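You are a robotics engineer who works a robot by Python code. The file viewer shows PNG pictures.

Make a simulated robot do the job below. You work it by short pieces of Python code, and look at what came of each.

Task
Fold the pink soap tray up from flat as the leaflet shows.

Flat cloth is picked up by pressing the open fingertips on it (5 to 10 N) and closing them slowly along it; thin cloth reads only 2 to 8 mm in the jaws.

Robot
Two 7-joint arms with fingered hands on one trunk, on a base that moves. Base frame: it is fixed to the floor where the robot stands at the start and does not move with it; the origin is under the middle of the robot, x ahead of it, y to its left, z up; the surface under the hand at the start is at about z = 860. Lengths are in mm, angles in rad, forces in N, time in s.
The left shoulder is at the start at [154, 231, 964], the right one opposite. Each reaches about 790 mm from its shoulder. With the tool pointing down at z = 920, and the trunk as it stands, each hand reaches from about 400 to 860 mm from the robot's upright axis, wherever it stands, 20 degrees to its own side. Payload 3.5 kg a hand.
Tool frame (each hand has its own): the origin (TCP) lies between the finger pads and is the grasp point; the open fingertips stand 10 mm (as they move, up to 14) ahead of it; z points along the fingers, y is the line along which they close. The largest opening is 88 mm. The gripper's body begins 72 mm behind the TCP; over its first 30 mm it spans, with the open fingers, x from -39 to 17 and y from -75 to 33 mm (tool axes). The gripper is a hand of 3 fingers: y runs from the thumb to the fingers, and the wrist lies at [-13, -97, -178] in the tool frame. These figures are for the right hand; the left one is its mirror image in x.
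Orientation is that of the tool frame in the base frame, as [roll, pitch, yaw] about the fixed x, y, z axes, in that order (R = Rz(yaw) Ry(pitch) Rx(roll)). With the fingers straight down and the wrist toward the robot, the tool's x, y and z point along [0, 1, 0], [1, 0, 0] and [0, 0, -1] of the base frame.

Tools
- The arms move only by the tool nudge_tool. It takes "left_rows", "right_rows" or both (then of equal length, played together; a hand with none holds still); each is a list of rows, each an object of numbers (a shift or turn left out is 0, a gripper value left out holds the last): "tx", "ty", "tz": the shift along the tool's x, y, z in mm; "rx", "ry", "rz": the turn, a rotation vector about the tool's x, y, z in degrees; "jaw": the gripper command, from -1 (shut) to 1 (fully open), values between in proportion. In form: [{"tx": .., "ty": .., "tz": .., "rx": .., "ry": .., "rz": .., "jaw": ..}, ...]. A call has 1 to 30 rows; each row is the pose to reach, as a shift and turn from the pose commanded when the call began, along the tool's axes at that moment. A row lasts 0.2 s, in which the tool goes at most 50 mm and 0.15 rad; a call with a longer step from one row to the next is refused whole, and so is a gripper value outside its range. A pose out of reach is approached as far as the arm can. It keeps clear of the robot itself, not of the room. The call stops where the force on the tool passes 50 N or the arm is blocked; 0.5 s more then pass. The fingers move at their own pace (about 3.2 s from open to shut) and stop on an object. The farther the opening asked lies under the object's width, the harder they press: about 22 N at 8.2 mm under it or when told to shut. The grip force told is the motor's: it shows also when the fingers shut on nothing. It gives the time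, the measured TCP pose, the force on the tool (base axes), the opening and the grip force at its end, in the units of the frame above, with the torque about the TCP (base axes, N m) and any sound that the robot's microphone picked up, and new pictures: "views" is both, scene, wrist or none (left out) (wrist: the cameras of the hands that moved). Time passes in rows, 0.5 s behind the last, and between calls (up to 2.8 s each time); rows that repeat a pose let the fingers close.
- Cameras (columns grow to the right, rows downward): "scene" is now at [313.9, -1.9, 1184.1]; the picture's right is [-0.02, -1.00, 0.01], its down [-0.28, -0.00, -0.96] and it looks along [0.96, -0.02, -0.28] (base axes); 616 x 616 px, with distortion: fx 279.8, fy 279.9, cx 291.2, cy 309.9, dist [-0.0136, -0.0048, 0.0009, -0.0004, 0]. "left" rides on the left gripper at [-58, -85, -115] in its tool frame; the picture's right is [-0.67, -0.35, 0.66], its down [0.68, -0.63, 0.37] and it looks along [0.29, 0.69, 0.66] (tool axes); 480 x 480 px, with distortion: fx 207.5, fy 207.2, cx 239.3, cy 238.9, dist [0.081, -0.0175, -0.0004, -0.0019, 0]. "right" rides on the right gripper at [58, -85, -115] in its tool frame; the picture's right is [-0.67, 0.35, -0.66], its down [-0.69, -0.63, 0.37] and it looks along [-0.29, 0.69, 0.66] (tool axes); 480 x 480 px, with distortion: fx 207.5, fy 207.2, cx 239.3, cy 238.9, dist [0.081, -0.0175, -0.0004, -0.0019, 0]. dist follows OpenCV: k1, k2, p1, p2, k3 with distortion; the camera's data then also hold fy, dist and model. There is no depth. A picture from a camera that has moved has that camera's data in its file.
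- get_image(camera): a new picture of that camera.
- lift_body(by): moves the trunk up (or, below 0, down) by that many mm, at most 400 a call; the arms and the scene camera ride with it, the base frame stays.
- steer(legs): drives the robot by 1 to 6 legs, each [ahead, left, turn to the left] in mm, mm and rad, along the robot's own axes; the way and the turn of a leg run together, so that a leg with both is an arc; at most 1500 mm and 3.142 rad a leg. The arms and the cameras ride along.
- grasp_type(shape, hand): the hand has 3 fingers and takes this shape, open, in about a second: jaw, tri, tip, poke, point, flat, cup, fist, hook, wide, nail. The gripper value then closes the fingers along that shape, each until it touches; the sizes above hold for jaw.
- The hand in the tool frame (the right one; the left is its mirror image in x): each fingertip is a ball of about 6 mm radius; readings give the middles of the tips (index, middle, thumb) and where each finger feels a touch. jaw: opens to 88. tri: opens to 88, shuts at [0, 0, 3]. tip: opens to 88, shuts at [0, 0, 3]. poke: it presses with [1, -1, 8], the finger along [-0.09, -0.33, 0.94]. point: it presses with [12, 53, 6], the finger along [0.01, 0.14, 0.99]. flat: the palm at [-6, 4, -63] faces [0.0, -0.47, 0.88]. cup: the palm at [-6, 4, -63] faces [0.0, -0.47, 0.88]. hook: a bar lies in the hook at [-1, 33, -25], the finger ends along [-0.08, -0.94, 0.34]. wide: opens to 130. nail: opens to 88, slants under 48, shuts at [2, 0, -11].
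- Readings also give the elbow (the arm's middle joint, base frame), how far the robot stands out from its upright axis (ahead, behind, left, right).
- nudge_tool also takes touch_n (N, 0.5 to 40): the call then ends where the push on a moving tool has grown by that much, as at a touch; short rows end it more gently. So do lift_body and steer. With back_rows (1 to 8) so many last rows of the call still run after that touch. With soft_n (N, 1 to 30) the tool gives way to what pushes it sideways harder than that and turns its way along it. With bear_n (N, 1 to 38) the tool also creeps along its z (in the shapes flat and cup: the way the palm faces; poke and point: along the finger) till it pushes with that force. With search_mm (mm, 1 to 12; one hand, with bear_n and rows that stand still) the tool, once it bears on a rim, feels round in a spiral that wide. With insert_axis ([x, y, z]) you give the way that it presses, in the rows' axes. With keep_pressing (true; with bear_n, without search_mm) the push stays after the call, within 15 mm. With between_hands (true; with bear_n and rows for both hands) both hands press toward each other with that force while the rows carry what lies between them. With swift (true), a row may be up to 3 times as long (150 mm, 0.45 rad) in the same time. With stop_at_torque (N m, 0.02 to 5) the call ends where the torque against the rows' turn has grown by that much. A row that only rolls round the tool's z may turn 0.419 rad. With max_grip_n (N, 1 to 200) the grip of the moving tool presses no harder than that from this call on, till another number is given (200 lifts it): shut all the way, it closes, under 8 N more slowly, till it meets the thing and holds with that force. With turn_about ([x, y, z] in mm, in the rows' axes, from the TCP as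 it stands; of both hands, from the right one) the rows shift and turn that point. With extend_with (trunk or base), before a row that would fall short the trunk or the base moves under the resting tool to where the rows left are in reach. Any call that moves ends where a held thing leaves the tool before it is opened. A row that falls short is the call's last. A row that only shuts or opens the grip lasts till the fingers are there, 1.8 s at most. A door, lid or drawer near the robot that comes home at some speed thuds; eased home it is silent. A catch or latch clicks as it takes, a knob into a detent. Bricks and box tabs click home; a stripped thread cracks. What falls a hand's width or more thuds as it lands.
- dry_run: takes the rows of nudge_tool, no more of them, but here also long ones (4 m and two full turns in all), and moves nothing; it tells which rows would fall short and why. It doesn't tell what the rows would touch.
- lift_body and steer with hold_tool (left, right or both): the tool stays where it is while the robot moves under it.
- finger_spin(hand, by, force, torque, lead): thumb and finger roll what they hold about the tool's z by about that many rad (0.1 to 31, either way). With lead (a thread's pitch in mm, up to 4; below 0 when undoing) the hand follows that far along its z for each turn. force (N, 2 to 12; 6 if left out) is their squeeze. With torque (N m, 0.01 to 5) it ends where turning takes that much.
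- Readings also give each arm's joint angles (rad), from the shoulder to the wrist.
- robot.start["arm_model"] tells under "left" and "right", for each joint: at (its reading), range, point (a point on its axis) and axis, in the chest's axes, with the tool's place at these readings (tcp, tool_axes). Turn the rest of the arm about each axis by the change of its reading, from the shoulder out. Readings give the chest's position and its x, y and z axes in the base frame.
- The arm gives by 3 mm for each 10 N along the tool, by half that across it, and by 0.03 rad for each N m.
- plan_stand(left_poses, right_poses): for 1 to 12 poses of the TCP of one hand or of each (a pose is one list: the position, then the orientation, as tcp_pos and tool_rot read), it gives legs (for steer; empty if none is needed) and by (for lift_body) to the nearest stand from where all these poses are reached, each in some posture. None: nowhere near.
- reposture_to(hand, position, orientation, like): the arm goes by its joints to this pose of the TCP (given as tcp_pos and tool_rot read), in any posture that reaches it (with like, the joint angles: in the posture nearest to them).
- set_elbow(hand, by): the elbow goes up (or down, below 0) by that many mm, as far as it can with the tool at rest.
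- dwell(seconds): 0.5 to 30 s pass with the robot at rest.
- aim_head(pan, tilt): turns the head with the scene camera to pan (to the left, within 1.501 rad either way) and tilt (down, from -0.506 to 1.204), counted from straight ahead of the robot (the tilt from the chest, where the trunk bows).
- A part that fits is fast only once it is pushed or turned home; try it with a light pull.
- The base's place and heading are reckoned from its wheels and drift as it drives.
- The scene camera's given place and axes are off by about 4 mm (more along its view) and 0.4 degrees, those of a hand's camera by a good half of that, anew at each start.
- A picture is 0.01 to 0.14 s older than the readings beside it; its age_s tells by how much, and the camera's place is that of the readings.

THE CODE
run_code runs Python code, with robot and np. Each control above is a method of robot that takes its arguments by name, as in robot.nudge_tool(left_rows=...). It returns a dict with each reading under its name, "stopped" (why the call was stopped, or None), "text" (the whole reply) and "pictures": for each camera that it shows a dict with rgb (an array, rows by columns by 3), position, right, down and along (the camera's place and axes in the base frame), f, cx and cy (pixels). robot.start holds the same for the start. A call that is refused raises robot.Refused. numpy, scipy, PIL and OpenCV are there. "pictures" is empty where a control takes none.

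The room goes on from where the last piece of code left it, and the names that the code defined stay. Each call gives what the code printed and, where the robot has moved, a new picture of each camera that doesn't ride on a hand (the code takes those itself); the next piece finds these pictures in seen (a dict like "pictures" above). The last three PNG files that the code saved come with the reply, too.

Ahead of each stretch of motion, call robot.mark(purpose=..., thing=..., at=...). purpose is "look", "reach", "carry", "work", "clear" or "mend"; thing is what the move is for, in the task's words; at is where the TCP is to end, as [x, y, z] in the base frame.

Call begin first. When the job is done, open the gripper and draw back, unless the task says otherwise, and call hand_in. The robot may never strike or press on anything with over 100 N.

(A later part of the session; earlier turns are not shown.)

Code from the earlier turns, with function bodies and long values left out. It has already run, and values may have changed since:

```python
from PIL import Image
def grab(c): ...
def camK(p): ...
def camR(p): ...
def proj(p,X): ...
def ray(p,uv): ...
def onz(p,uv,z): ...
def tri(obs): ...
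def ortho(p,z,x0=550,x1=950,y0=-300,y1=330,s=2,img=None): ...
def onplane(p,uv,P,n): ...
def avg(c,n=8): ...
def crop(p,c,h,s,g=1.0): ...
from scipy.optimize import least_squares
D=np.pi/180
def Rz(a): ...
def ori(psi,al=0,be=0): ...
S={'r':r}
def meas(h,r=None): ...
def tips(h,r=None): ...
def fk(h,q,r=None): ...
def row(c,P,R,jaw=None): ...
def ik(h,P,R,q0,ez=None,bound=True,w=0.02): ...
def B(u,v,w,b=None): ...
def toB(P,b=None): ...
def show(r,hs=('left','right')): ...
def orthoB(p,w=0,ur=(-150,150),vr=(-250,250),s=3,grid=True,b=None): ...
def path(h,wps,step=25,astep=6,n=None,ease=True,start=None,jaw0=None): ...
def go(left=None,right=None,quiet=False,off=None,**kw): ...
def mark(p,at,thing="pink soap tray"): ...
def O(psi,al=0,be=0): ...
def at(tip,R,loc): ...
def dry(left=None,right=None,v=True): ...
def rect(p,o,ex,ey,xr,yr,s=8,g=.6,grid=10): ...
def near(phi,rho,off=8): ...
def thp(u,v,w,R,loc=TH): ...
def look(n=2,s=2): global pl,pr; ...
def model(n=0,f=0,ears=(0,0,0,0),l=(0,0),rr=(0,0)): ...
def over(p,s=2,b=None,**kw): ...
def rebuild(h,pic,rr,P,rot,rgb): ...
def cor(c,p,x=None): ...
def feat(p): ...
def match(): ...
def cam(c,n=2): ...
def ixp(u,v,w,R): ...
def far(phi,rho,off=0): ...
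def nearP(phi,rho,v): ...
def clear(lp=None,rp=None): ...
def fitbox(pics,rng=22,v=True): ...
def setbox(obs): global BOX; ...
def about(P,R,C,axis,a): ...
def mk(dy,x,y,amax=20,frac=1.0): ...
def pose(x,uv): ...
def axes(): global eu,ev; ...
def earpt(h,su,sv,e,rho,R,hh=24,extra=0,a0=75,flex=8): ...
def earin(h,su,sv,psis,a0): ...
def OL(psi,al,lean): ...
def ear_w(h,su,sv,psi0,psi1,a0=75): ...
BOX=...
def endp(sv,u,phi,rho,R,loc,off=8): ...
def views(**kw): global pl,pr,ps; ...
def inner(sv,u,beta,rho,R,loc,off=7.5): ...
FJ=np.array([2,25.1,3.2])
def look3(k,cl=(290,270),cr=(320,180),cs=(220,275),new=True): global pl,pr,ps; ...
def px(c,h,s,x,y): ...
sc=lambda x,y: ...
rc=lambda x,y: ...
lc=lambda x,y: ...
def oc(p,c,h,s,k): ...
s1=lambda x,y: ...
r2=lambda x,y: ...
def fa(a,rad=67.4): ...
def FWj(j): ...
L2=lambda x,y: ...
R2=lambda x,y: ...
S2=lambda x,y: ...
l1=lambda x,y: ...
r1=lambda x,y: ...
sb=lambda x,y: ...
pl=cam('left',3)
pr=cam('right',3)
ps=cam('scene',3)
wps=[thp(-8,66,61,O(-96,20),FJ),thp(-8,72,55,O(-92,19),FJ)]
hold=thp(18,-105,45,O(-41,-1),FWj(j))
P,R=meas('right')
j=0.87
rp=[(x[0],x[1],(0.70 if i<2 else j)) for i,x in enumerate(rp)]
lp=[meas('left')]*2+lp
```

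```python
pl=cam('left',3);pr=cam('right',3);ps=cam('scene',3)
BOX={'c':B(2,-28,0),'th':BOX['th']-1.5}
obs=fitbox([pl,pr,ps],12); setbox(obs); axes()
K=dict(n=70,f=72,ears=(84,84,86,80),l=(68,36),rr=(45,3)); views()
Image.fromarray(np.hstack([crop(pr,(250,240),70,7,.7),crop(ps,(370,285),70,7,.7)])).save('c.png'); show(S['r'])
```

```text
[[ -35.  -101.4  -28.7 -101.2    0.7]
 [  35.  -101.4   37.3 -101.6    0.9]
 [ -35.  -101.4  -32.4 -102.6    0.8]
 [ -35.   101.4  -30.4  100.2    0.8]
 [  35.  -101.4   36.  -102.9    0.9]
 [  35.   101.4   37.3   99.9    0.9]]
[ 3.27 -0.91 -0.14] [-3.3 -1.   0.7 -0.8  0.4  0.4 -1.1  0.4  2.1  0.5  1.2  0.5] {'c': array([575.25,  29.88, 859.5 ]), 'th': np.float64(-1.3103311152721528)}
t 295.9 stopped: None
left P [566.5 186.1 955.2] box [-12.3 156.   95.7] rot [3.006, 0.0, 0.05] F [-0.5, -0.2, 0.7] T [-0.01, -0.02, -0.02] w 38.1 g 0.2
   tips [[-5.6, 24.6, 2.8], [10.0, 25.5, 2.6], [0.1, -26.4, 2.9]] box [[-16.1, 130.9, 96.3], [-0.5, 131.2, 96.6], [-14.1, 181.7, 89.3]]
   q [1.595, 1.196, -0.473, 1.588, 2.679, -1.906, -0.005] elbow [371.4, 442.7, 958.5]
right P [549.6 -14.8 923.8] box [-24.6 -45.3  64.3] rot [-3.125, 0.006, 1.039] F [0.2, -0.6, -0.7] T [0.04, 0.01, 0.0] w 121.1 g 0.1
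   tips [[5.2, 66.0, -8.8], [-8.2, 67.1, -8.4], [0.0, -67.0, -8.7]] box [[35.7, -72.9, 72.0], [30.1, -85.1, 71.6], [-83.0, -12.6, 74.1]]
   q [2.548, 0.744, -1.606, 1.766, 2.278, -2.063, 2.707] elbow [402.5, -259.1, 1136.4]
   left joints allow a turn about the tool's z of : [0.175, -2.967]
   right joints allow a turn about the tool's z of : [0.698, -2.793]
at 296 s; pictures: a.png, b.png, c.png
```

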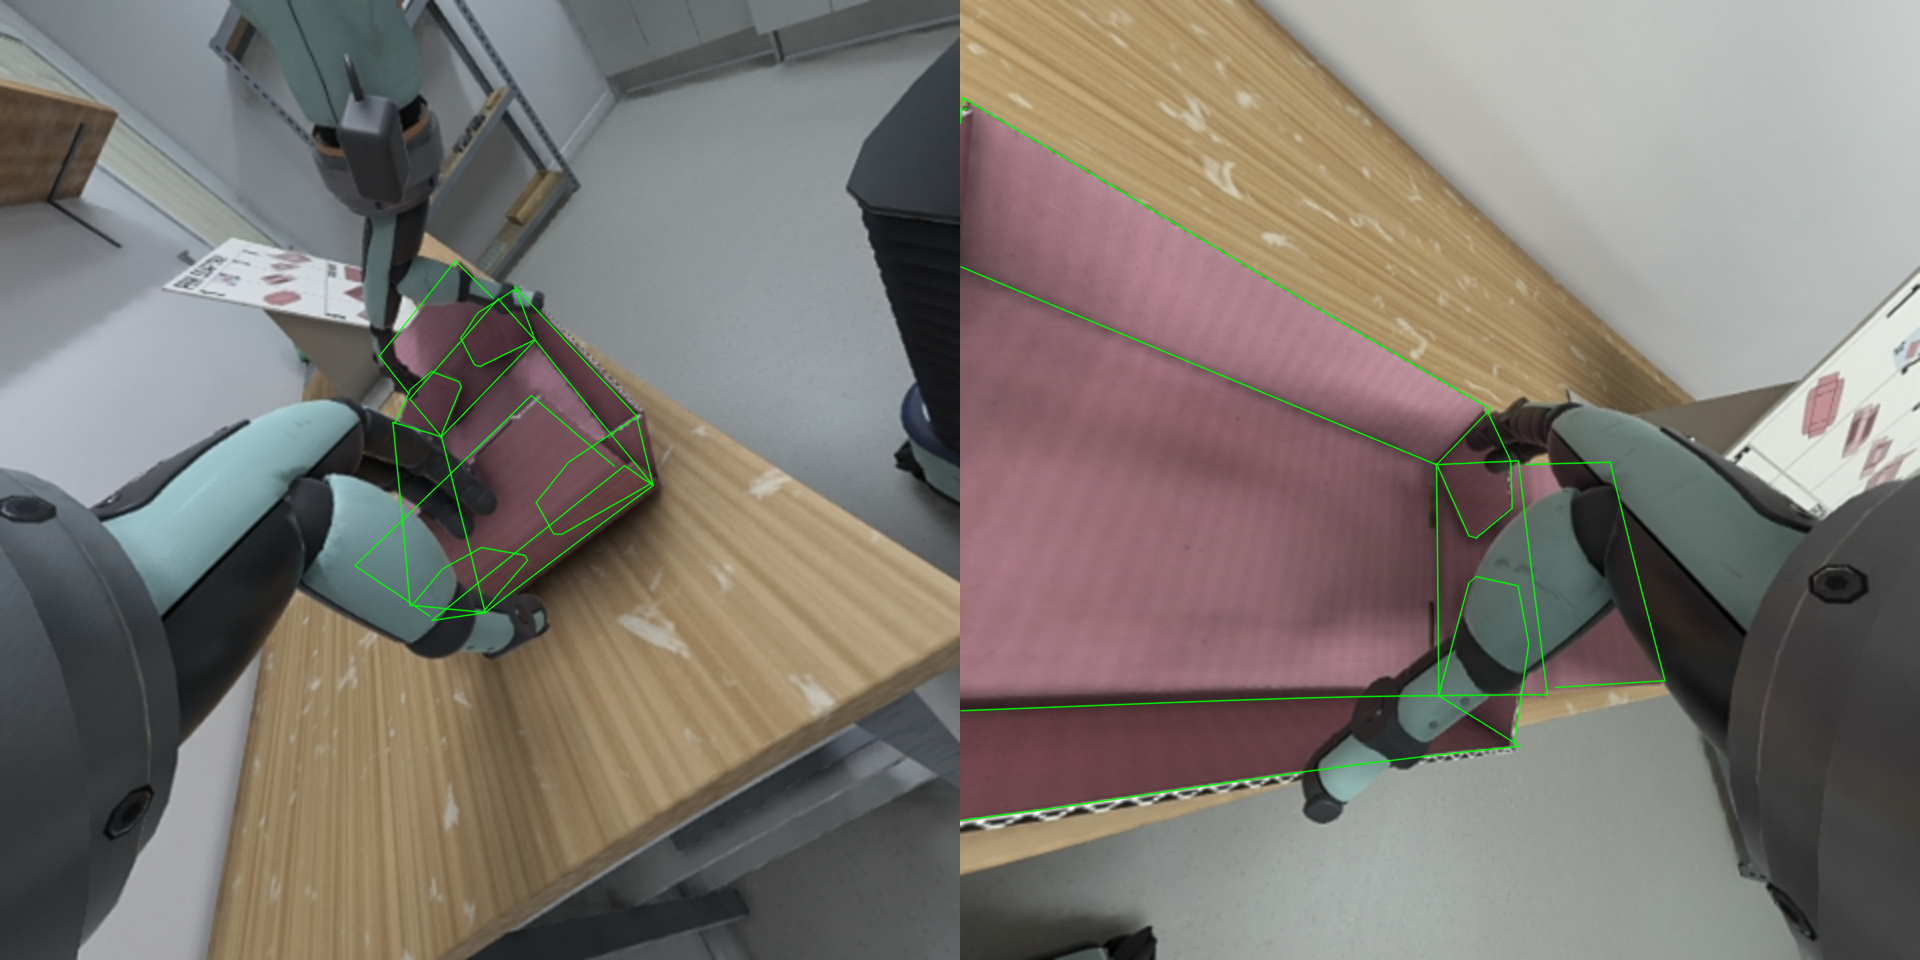

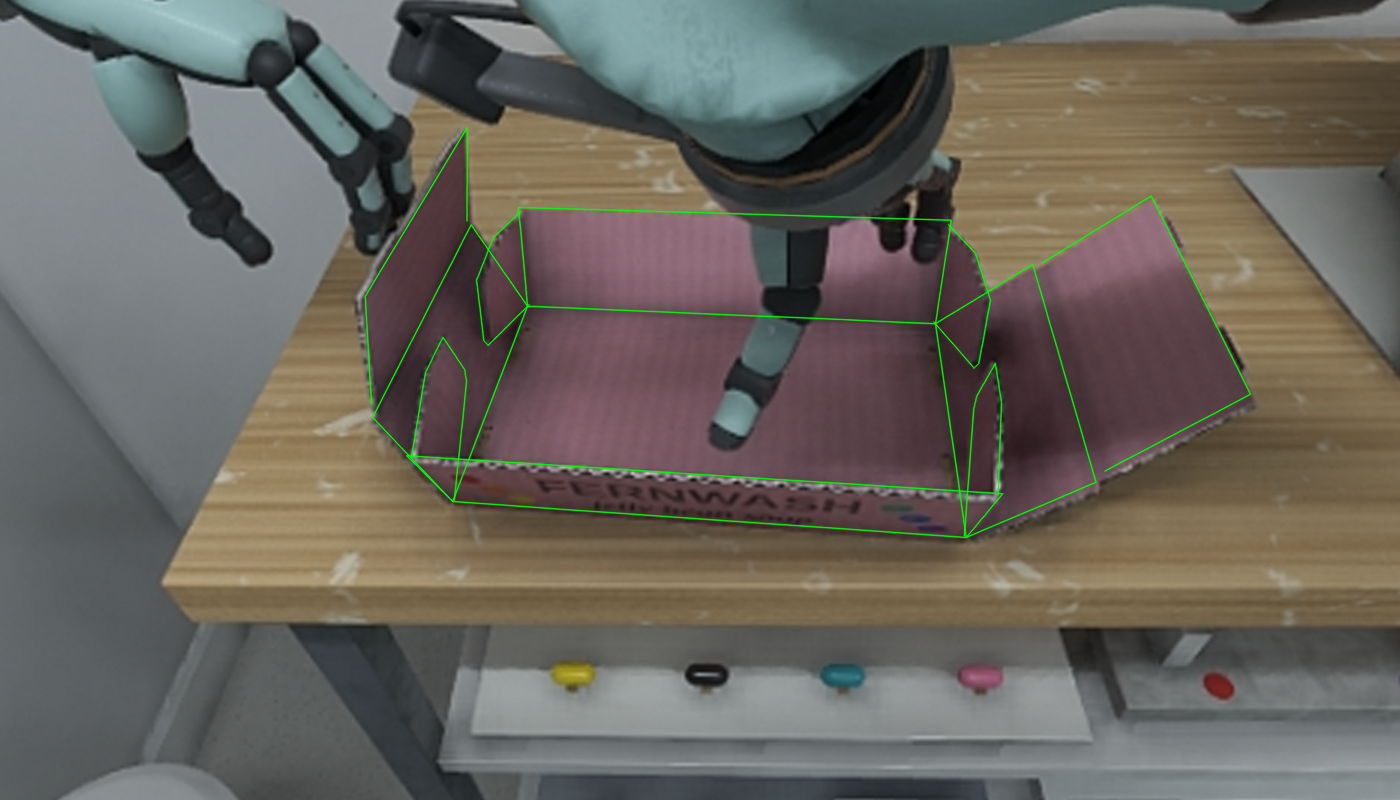

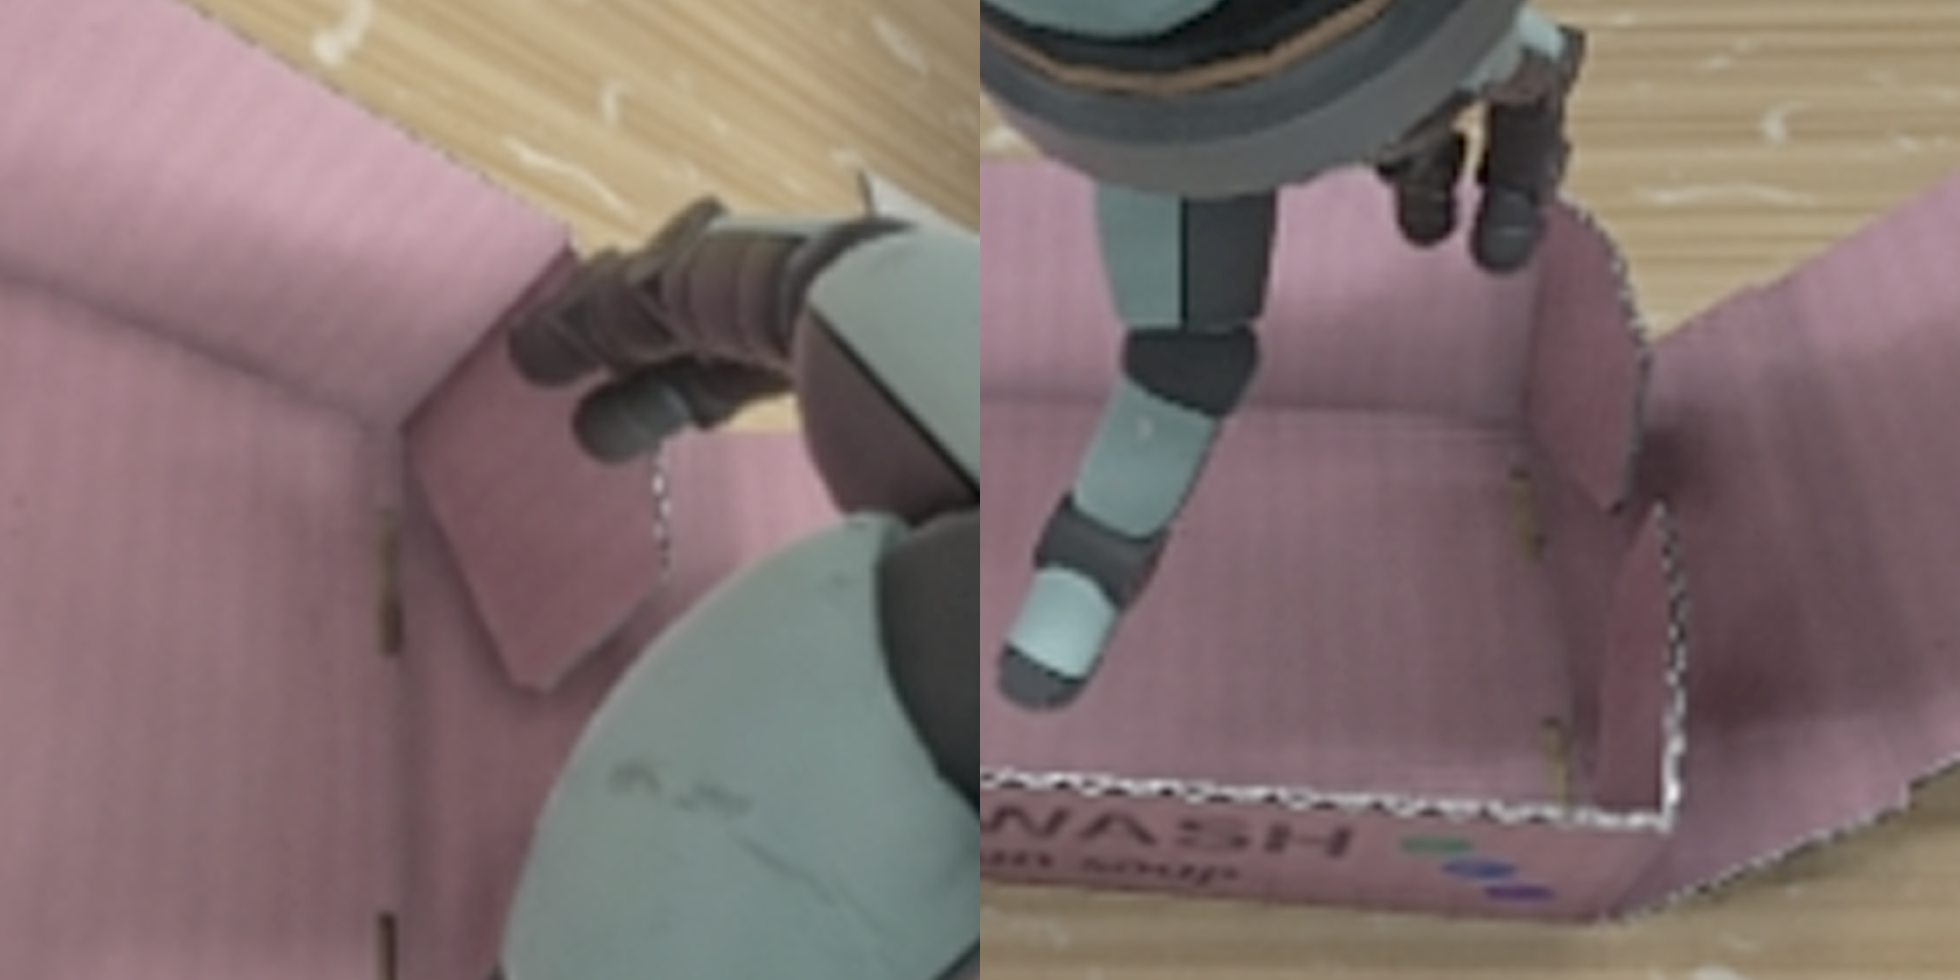

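```python
r1=lambda x,y:px((250,240),70,7,x,y); s1=lambda x,y:px((370,285),70,7,x-980,y)
P,R=meas('right')
for nm,o in [('index',[(pr,r1(545,350)),(ps,s1(1425,215)),(pl,L2(412,388))]),('middle',[(pr,r1(608,425)),(ps,s1(1502,240))]),
 ('eartip',[(pr,r1(667,578)),(ps,s1(1647,360))]),('earroot',[(pr,r1(570,245)),(ps,s1(1550,200))]),('earbot',[(pr,r1(538,692)),(ps,s1(1617,508))]),
 ('nearcorner',[(ps,s1(1668,825)),(pr,R2(1514,750))]),('thumb',[(ps,s1(1047,660)),(pr,R2(1334,785))])]:
    X,e=tri(o); print(nm,toB(X).round(1),((X-P)@R).round(1),e)
```

```text
index [ 32.6 -71.   70.8] [ 5.4 62.4 -7.6] [2.3, 1.3, 2.2]
middle [ 31.2 -85.8  67.2] [-8.2 68.5 -4. ] [0.6, 0.6]
eartip [  20.8 -113.7   51.4] [-37.6  73.2  11.9] [0.6, 0.6]
earroot [  81.9 -104.    45.1] [  0.7 122.   17.2] [1.2, 1.2]
earbot [  10.  -112.5   24.6] [-41.6  63.7  38.9] [0.2, 0.2]
nearcorner [ -85.5 -103.2   48.6] [-80.2 -24.7  16.6] [0.2, 0.2]
thumb [-84.2 -12.4  73.3] [ -0.4 -68.2  -7.9] [0.7, 0.7]
at 296 s; pictures: none, as the robot has not moved
```

```python
FW=np.array([-1.7,66.5,-8.5]); TW=np.array([0,-67,-8.7])
wps=[thp(35,-108,69,O(-31,3),FW),thp(35.5,-112,65,O(-31,4),FW),thp(35,-112,60,O(-31,4.5),FW),thp(27,-110,54.5,O(-32,5.5),FW),thp(19.5,-106.5,46.5,O(-32,5),FW),
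     thp(19,-106,45.7,O(-33,1.5),FW),thp(19,-105,45.2,O(-37,0.5),FW),thp(19,-104.5,45,O(-41,0.5),FW)]
rp=path('right',wps,step=6,astep=2.5)
print(len(rp),clear(rp=rp)); print([toB(x[0]+x[1]@TW).round(0).tolist() for x in rp])
if dry(right=rp):
    mark('work',rp[-1][0]); r=go(right=rp,touch_n=14)
    K=dict(n=85,f=87,ears=(84,86,86,90),l=(68,36),rr=(45,3)); views(); obs=fitbox([pl,pr,ps],12)
    Image.fromarray(np.hstack([crop(pl,(235,190),70,7,.7),crop(pr,(240,280),98,5,.7)])).save('c.png')
```

```text
18 [65. 68. 71. 74. 78. 81. 84. 82. 81. 80. 79. 77. 73. 68. 61. 56. 52. 49.]
[[-82.0, -16.0, 74.0], [-82.0, -19.0, 75.0], [-81.0, -23.0, 75.0], [-80.0, -28.0, 75.0], [-79.0, -33.0, 76.0], [-78.0, -38.0, 76.0], [-78.0, -42.0, 74.0], [-79.0, -42.0, 70.0], [-83.0, -39.0, 68.0], [-87.0, -37.0, 66.0], [-91.0, -36.0, 62.0], [-92.0, -34.0, 57.0], [-92.0, -33.0, 51.0], [-90.0, -29.0, 48.0], [-87.0, -24.0, 47.0], [-85.0, -21.0, 46.0], [-82.0, -18.0, 46.0], [-81.0, -16.0, 46.0]]
every row is in reach
right fingertips at the last pose, as now bent (base frame): [[596.0, -70.0, 904.0], [587.0, -81.0, 902.0], [495.0, 16.0, 905.0]]
t 300.3 stopped: None
right P [544.2 -29.5 895.5] box [-29.7 -60.1  36. ] rot [-3.132, -0.008, 0.831] F [-0.1, -0.3, -1.0] T [0.02, 0.03, -0.01] w 122.2 g 0.0
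   tips [[4.6, 66.3, -8.7], [-8.2, 67.1, -8.4], [-0.2, -68.1, -9.7]] box [[23.3, -100.3, 44.1], [15.5, -110.4, 43.7], [-81.1, -15.6, 46.4]]
   q [2.578, 0.717, -1.719, 1.792, 2.34, -2.053, 2.929] elbow [399.2, -250.0, 1141.6]
   right_touch : [[2.0, 72.4, -5.4], [-5.0, 64.6, -4.6], None]
   right joints allow a turn about the tool's z of : [0.524, -2.967]
[[ -35.  -101.4  -31.   -99.9    0.8]
 [  35.  -101.4   40.6 -108.9    0.8]
 [ -35.  -101.4  -30.  -100.2    0.7]]
at 300 s; pictures: scene, a.png, b.png, c.png
```

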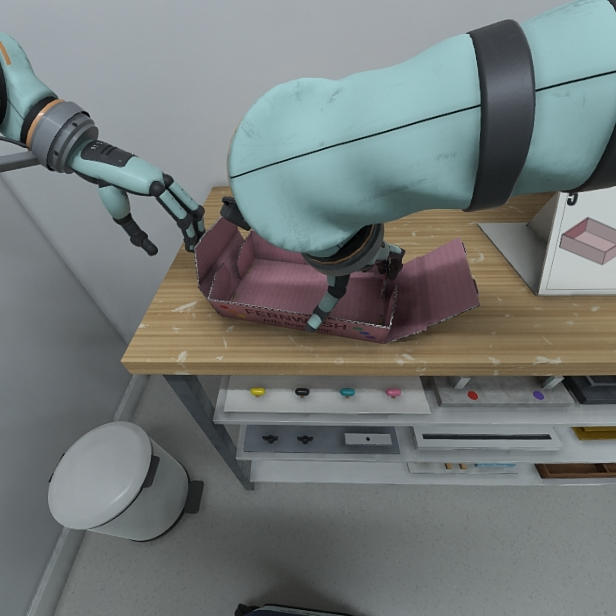

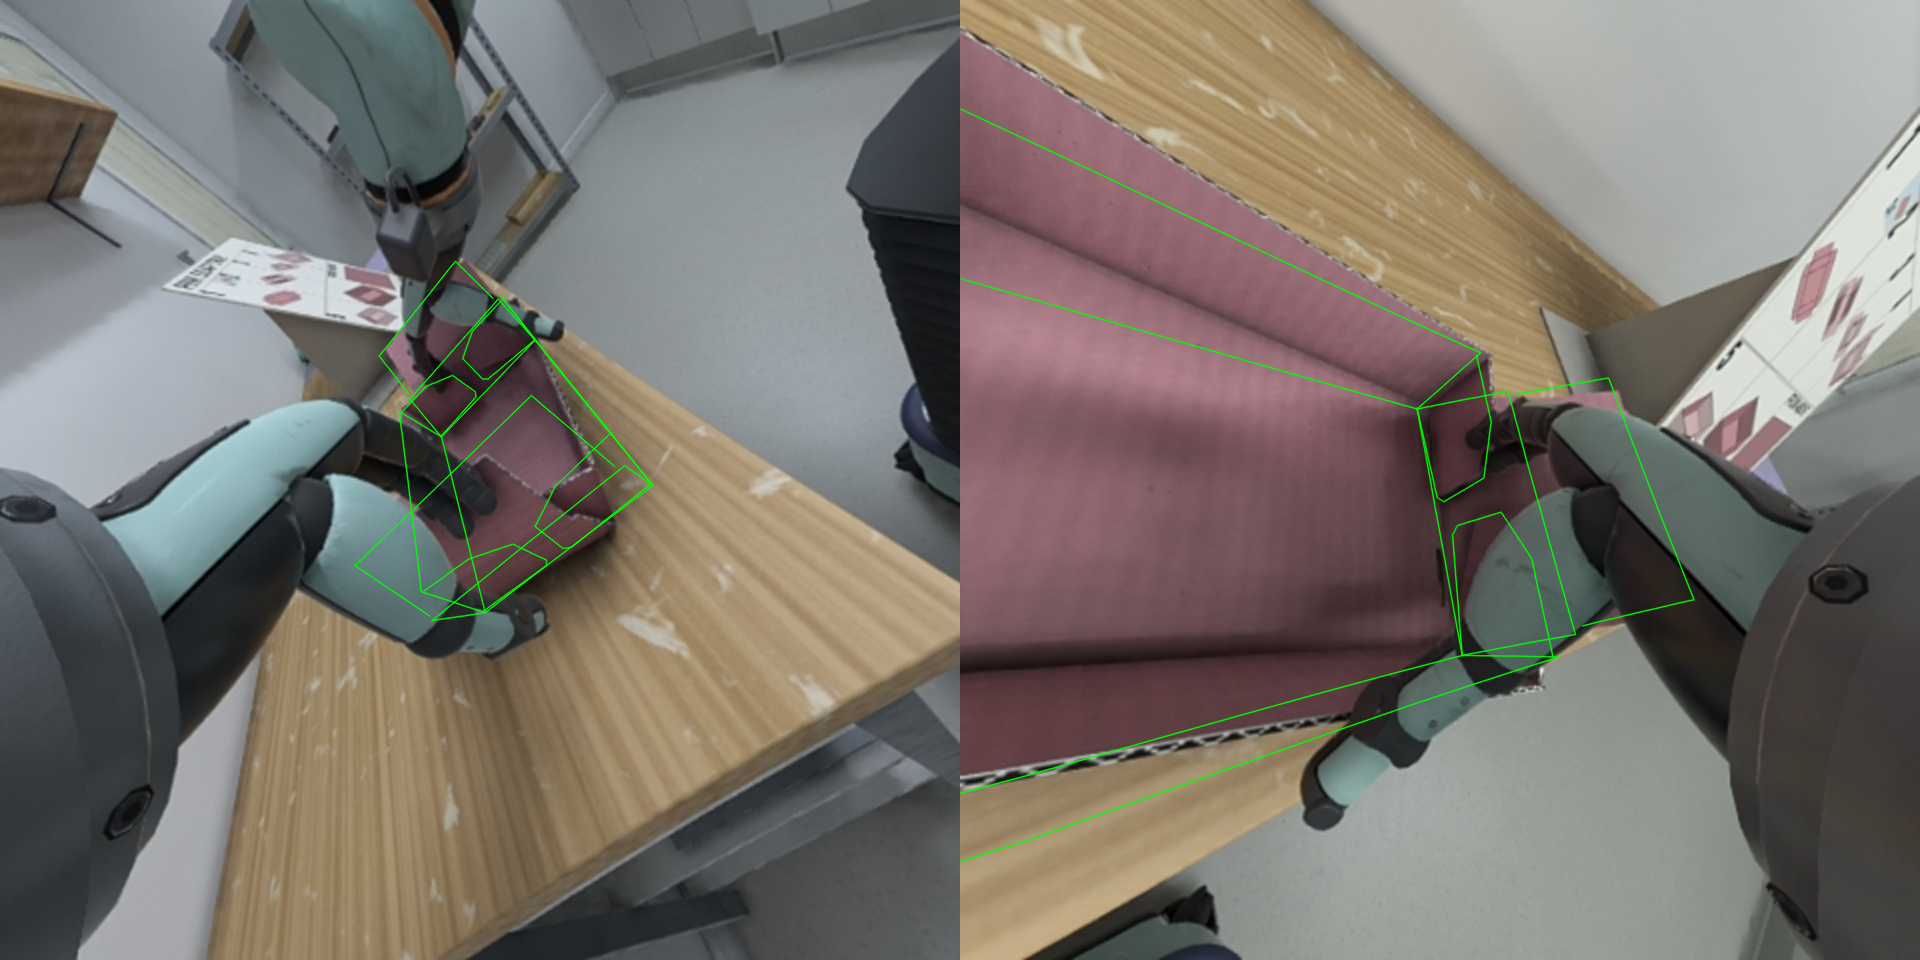

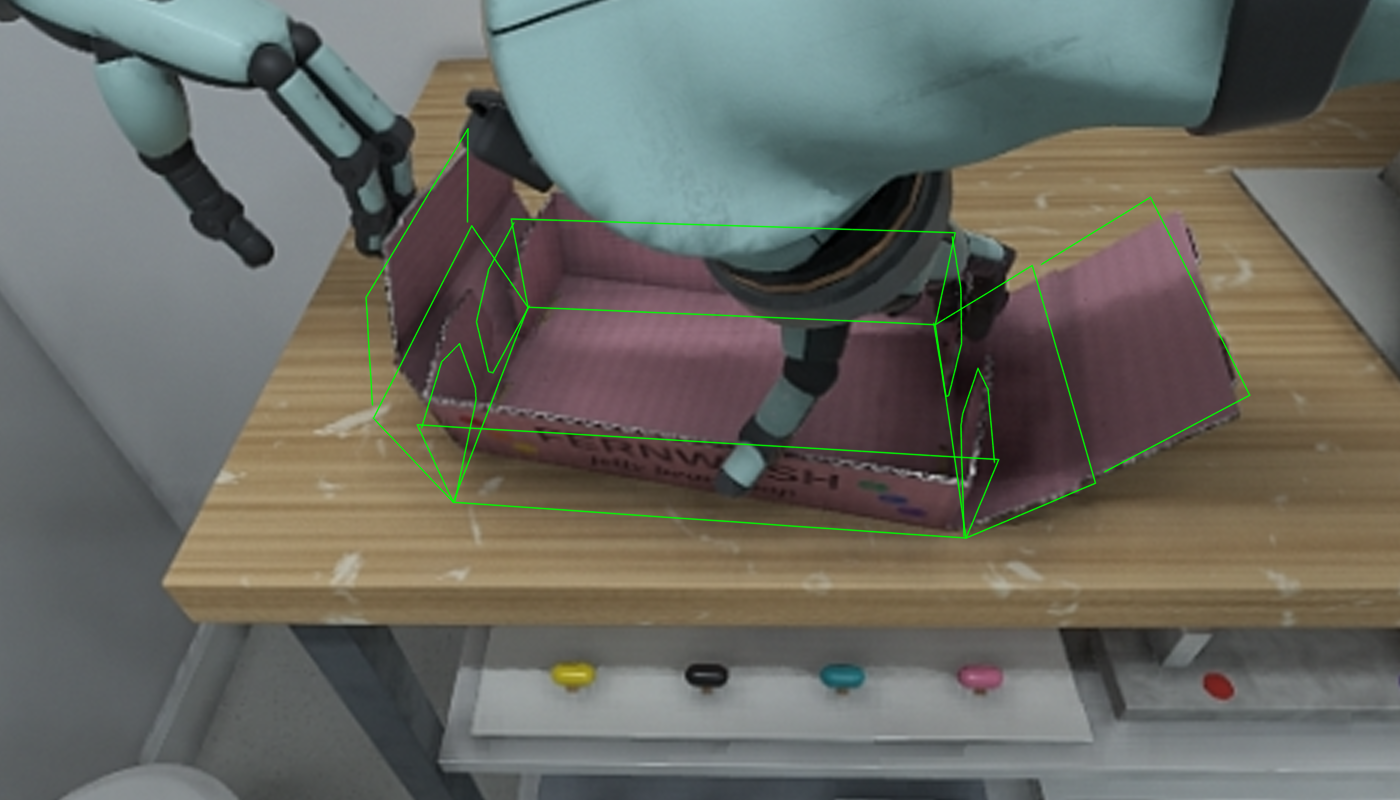

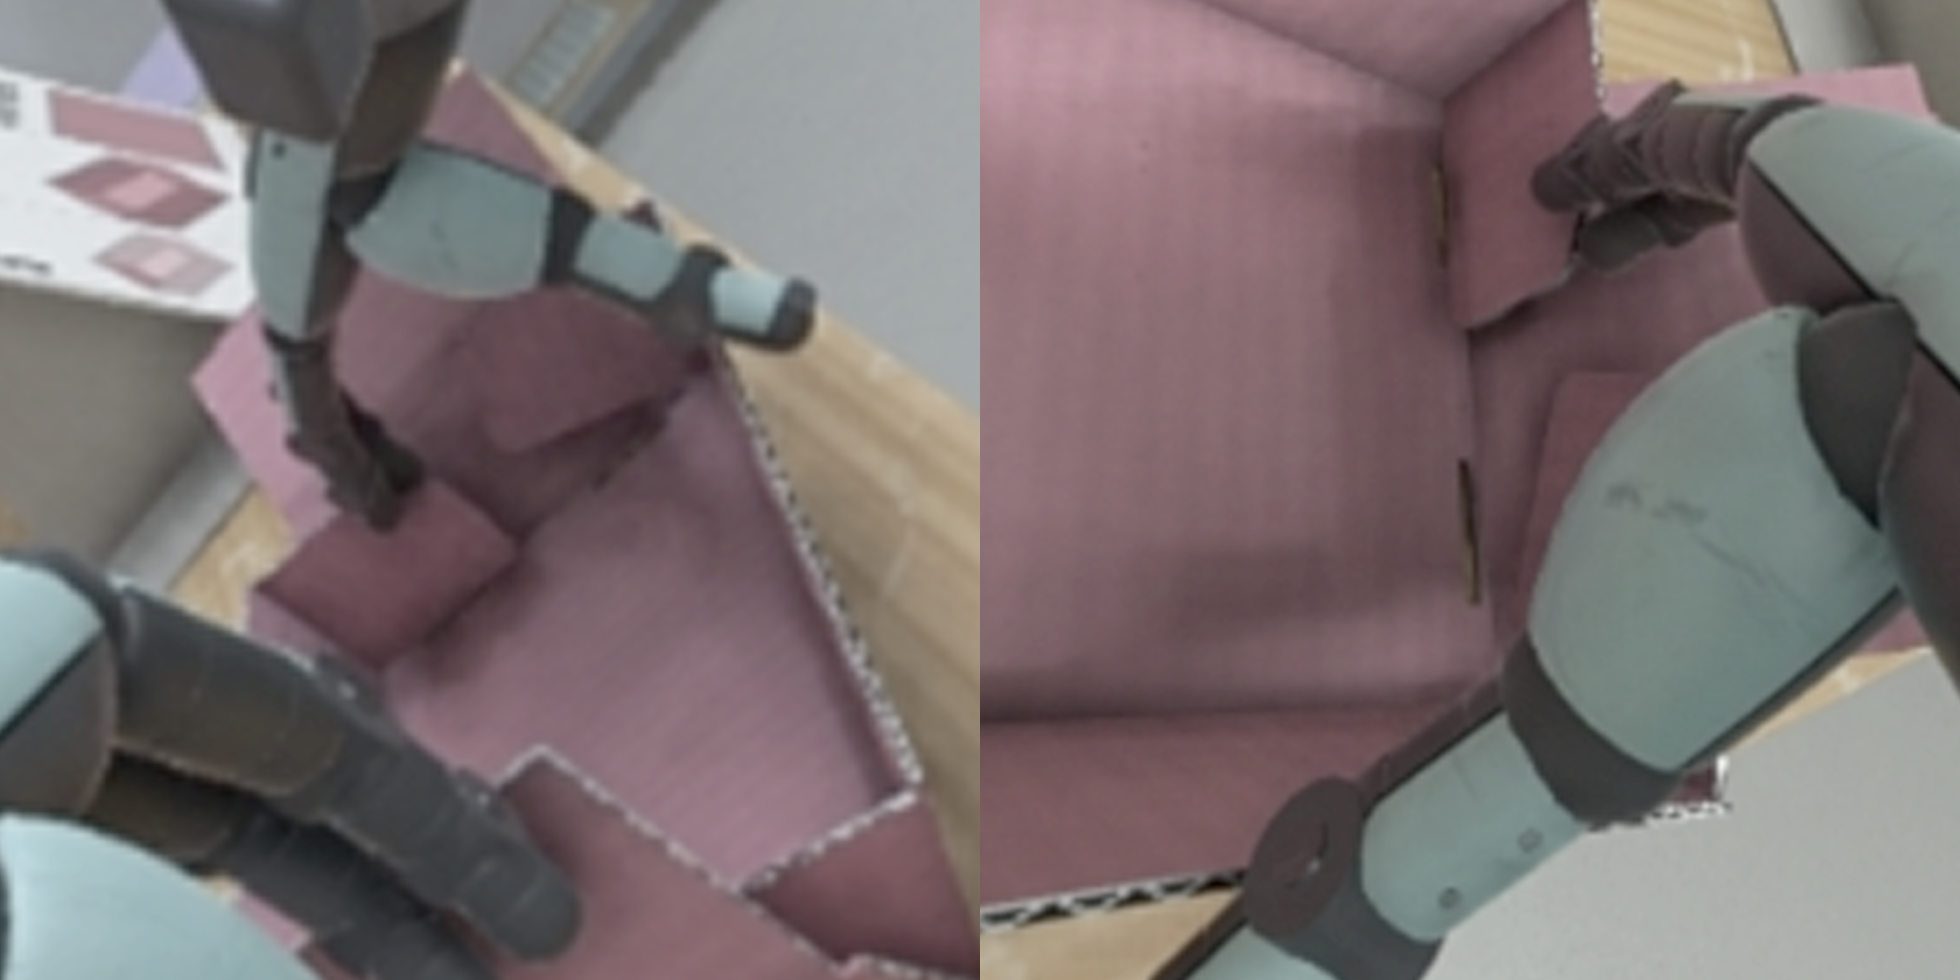

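```python
def fitpts(pts,n0=70,f0=85):
    """pts: (pic,pixel,name); names fnl,fnr,ffl,ffr floor corners; tnl.. wall top corners"""
    global BOX
    def pt(nm,n,f):
        su=-1 if nm[1]=='n' else 1; sv=1 if nm[2]=='l' else -1; a=(n if su<0 else f)*D
        if nm[0]=='f': return np.array([su*66,sv*104.5,1.])
        return np.array([su*(66.5+50.6*np.cos(a)),sv*103.5,1+50.6*np.sin(a)])
    def res(x):
        b={'c':B(x[0],x[1],0),'th':BOX['th']+x[2]}
        return np.concatenate([proj(p,B(*pt(nm,x[3],x[4]),b)[None])[0]-np.array(uv) for p,uv,nm in pts]+[[0.01*(x[3]-n0),0.01*(x[4]-f0)]])
    s=least_squares(res,[0,0,0,n0,f0]); BOX={'c':B(s.x[0],s.x[1],0),'th':BOX['th']+s.x[2]}; axes(); print(s.x.round(1),s.fun.round(1),BOX); return s.x[3:]
La=lambda x,y:(x/2-.5,y/2-.5); Ra=lambda x,y:((x-960)/2-.5,y/2-.5)
n,f=fitpts([(pl,La(593,468),'tnl'),(ps,sb(427,399),'tnl'),(pl,La(615,521),'fnl'),(ps,sb(465,449),'fnl'),(pr,Ra(1543,688),'tnr'),(ps,sb(970,481),'tnr'),(ps,sb(957,528),'fnr'),(pr,Ra(1491,354),'tfr'),(pr,Ra(1421,409),'ffr'),(ps,sb(563,277),'ffl')])
K=dict(n=n,f=f,ears=(84,86,86,86),l=(68,36),rr=(45,3)); views(); obs=fitbox([pl,pr,ps],8); show(S['r'])
```

```text
[15.9 -3.  -6.8 71.2 87.6] [-1.2 -2.1 -1.7  0.4 -1.   0.2 -0.2  0.6 -0.5 -0.6  0.6  0.6 -2.8  0.2 -1.   0.2  3.8 -0.7 -0.7 -0.3  0.   0. ] {'c': array([591.04,  26.56, 859.5 ]), 'th': np.float64(-8.143539266759694)}
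[[ -35.  -101.4  -34.4 -101.9    0.9]
 [  35.  -101.4   37.  -102.2    0.9]
 [ -35.  -101.4  -33.4 -101.6    0.7]
 [  35.   101.4   36.   100.9    0.9]]
t 300.3 stopped: None
left P [566.6 186.1 955.1] box [-46.8 154.5  95.6] rot [3.006, 0.0, 0.05] F [-0.5, -0.1, 0.0] T [0.0, 0.0, 0.0] w 38.1 g 0.2
   tips [[-5.6, 24.6, 2.8], [10.0, 25.5, 2.6], [0.1, -26.4, 2.9]] box [[-47.6, 129.1, 96.2], [-32.1, 131.2, 96.5], [-51.6, 179.8, 89.2]]
   q [1.593, 1.194, -0.475, 1.588, 2.679, -1.906, -0.005] elbow [371.4, 442.7, 958.5]
right P [544.2 -29.5 895.5] box [-38.4 -62.1  36. ] rot [-3.132, -0.008, 0.831] F [-0.1, -0.3, -1.0] T [0.02, 0.03, -0.01] w 122.2 g 0.0
   tips [[4.6, 66.3, -8.7], [-8.2, 67.1, -8.4], [-0.2, -68.1, -9.7]] box [[19.0, -95.7, 44.1], [12.5, -106.8, 43.7], [-94.8, -24.1, 46.4]]
   q [2.578, 0.717, -1.719, 1.792, 2.34, -2.053, 2.929] elbow [399.2, -250.0, 1141.6]
   right_touch : [[2.0, 72.4, -5.4], [-5.0, 64.6, -4.6], None]
   right joints allow a turn about the tool's z of : [0.524, -2.967]
at 300 s; pictures: a.png, b.png
```

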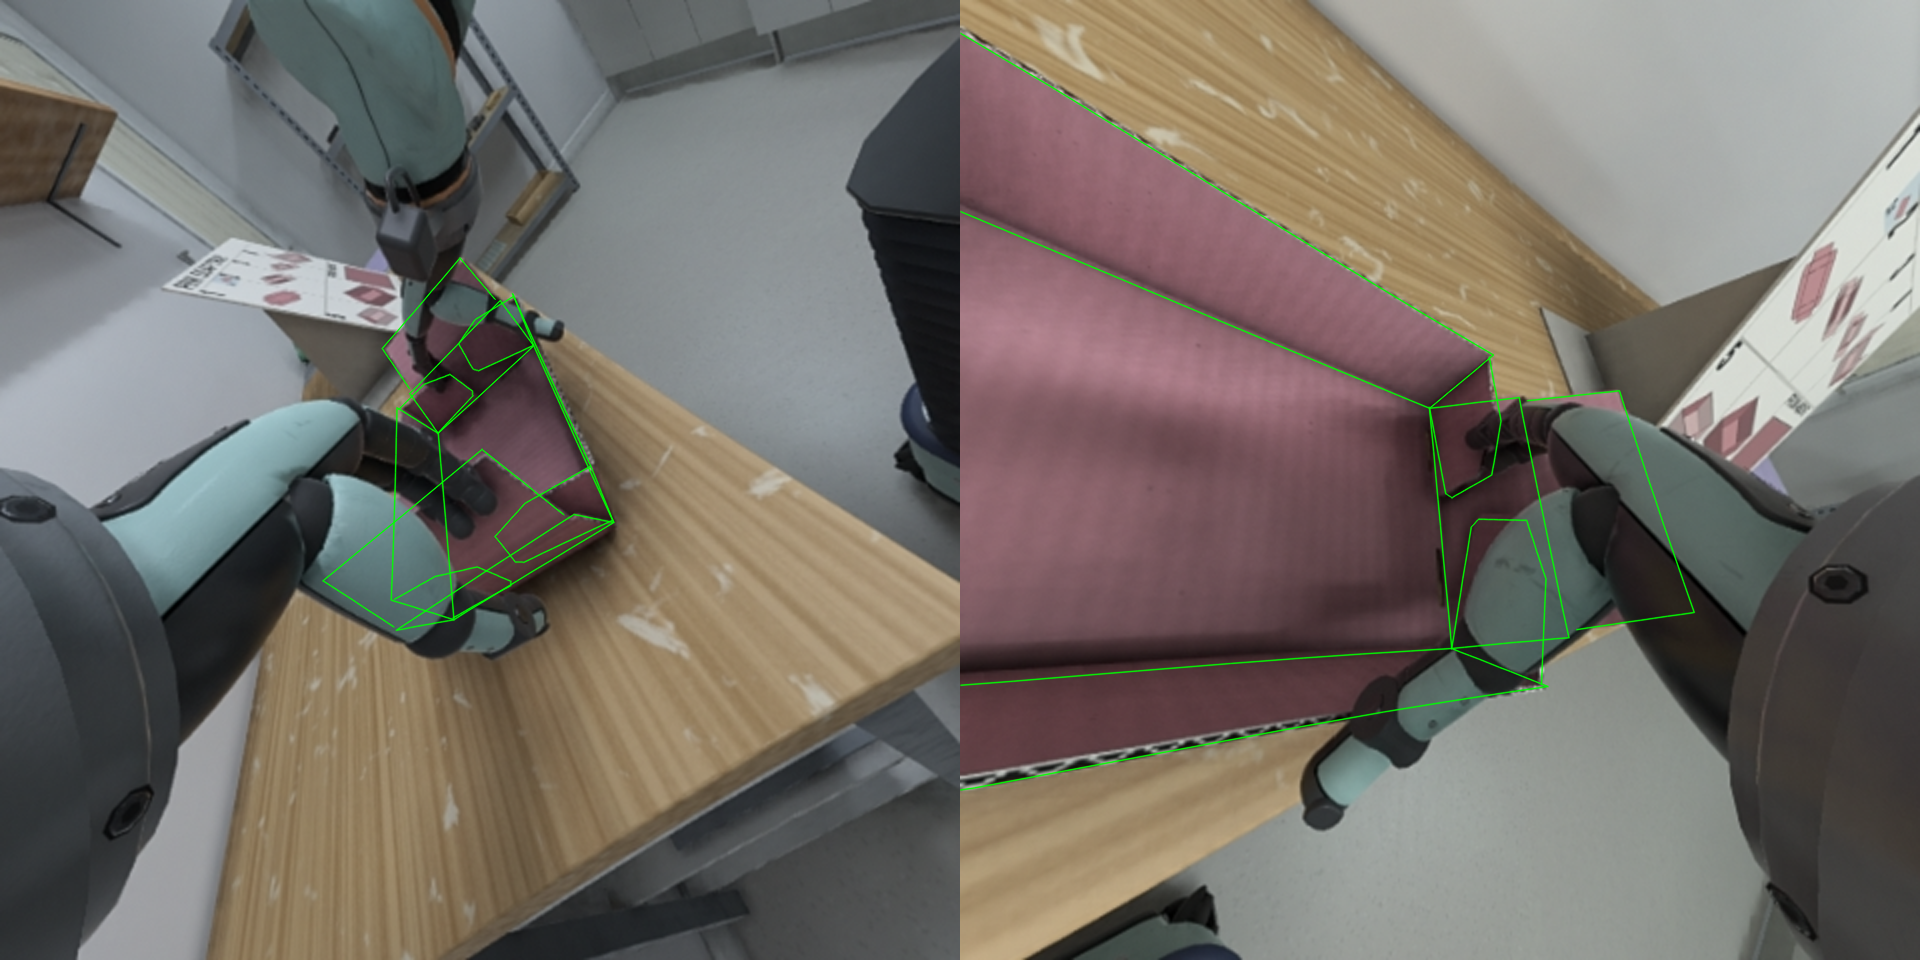

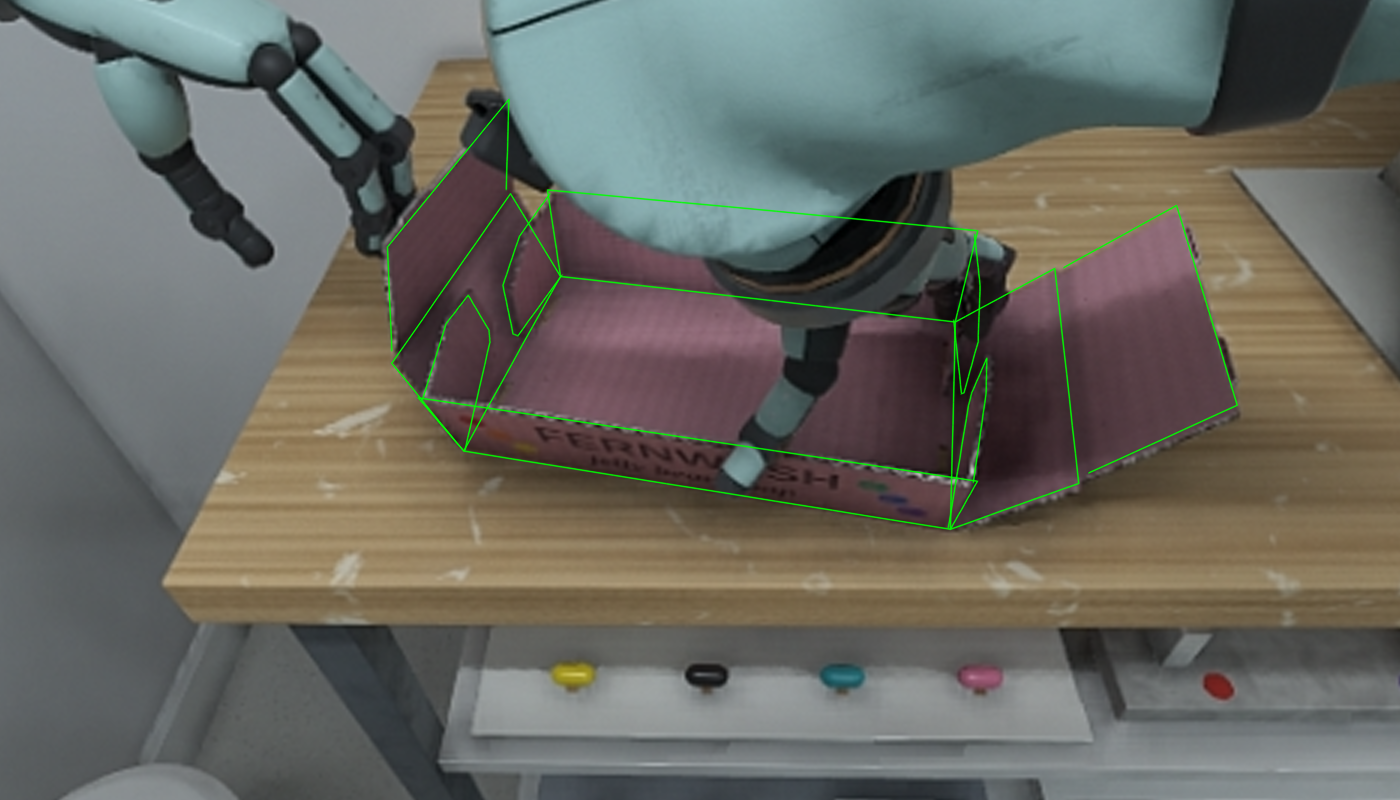

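```python
P,R=meas('right'); f0=toB(P+R@FW); print(f0)
psi=np.degrees(np.arctan2(R[1,1],R[0,1]))-BOX['th']; print(psi)
rp=path('right',[thp(f0[0]+0.5,f0[1],f0[2]-6,O(psi,3),FW)],n=4)
mark('work',rp[-1][0]); r=go(right=rp,touch_n=6); RC=rp[-1]
pl=cam('left',2);pr=cam('right',2)
Image.fromarray(np.hstack([crop(pl,(235,190),70,7,.7),crop(pr,(240,280),98,5,.7)])).save('c.png')
```

```text
[  15.62 -101.05   43.85]
-34.239270921386826
t 301.6 stopped: None
right P [543.1 -29.2 891.5] box [-39.6 -62.   32. ] rot [-3.092, 0.001, 0.833] F [-0.1, -0.6, 1.2] T [0.01, 0.04, 0.02] w 122.9 g 0.0
   tips [[4.9, 66.4, -8.2], [-8.2, 67.1, -8.4], [-0.2, -68.1, -9.7]] box [[18.4, -95.4, 36.9], [11.7, -106.6, 37.1], [-95.6, -24.3, 45.1]]
   q [2.557, 0.73, -1.705, 1.784, 2.347, -2.039, 2.901] elbow [401.2, -257.9, 1138.8]
   right_touch : [[2.5, 72.4, -4.7], [-4.7, 63.7, -7.4], [0.6, -53.7, -13.7]]
   right joints allow a turn about the tool's z of : [0.524, -2.967]
at 302 s; pictures: scene, c.png
```

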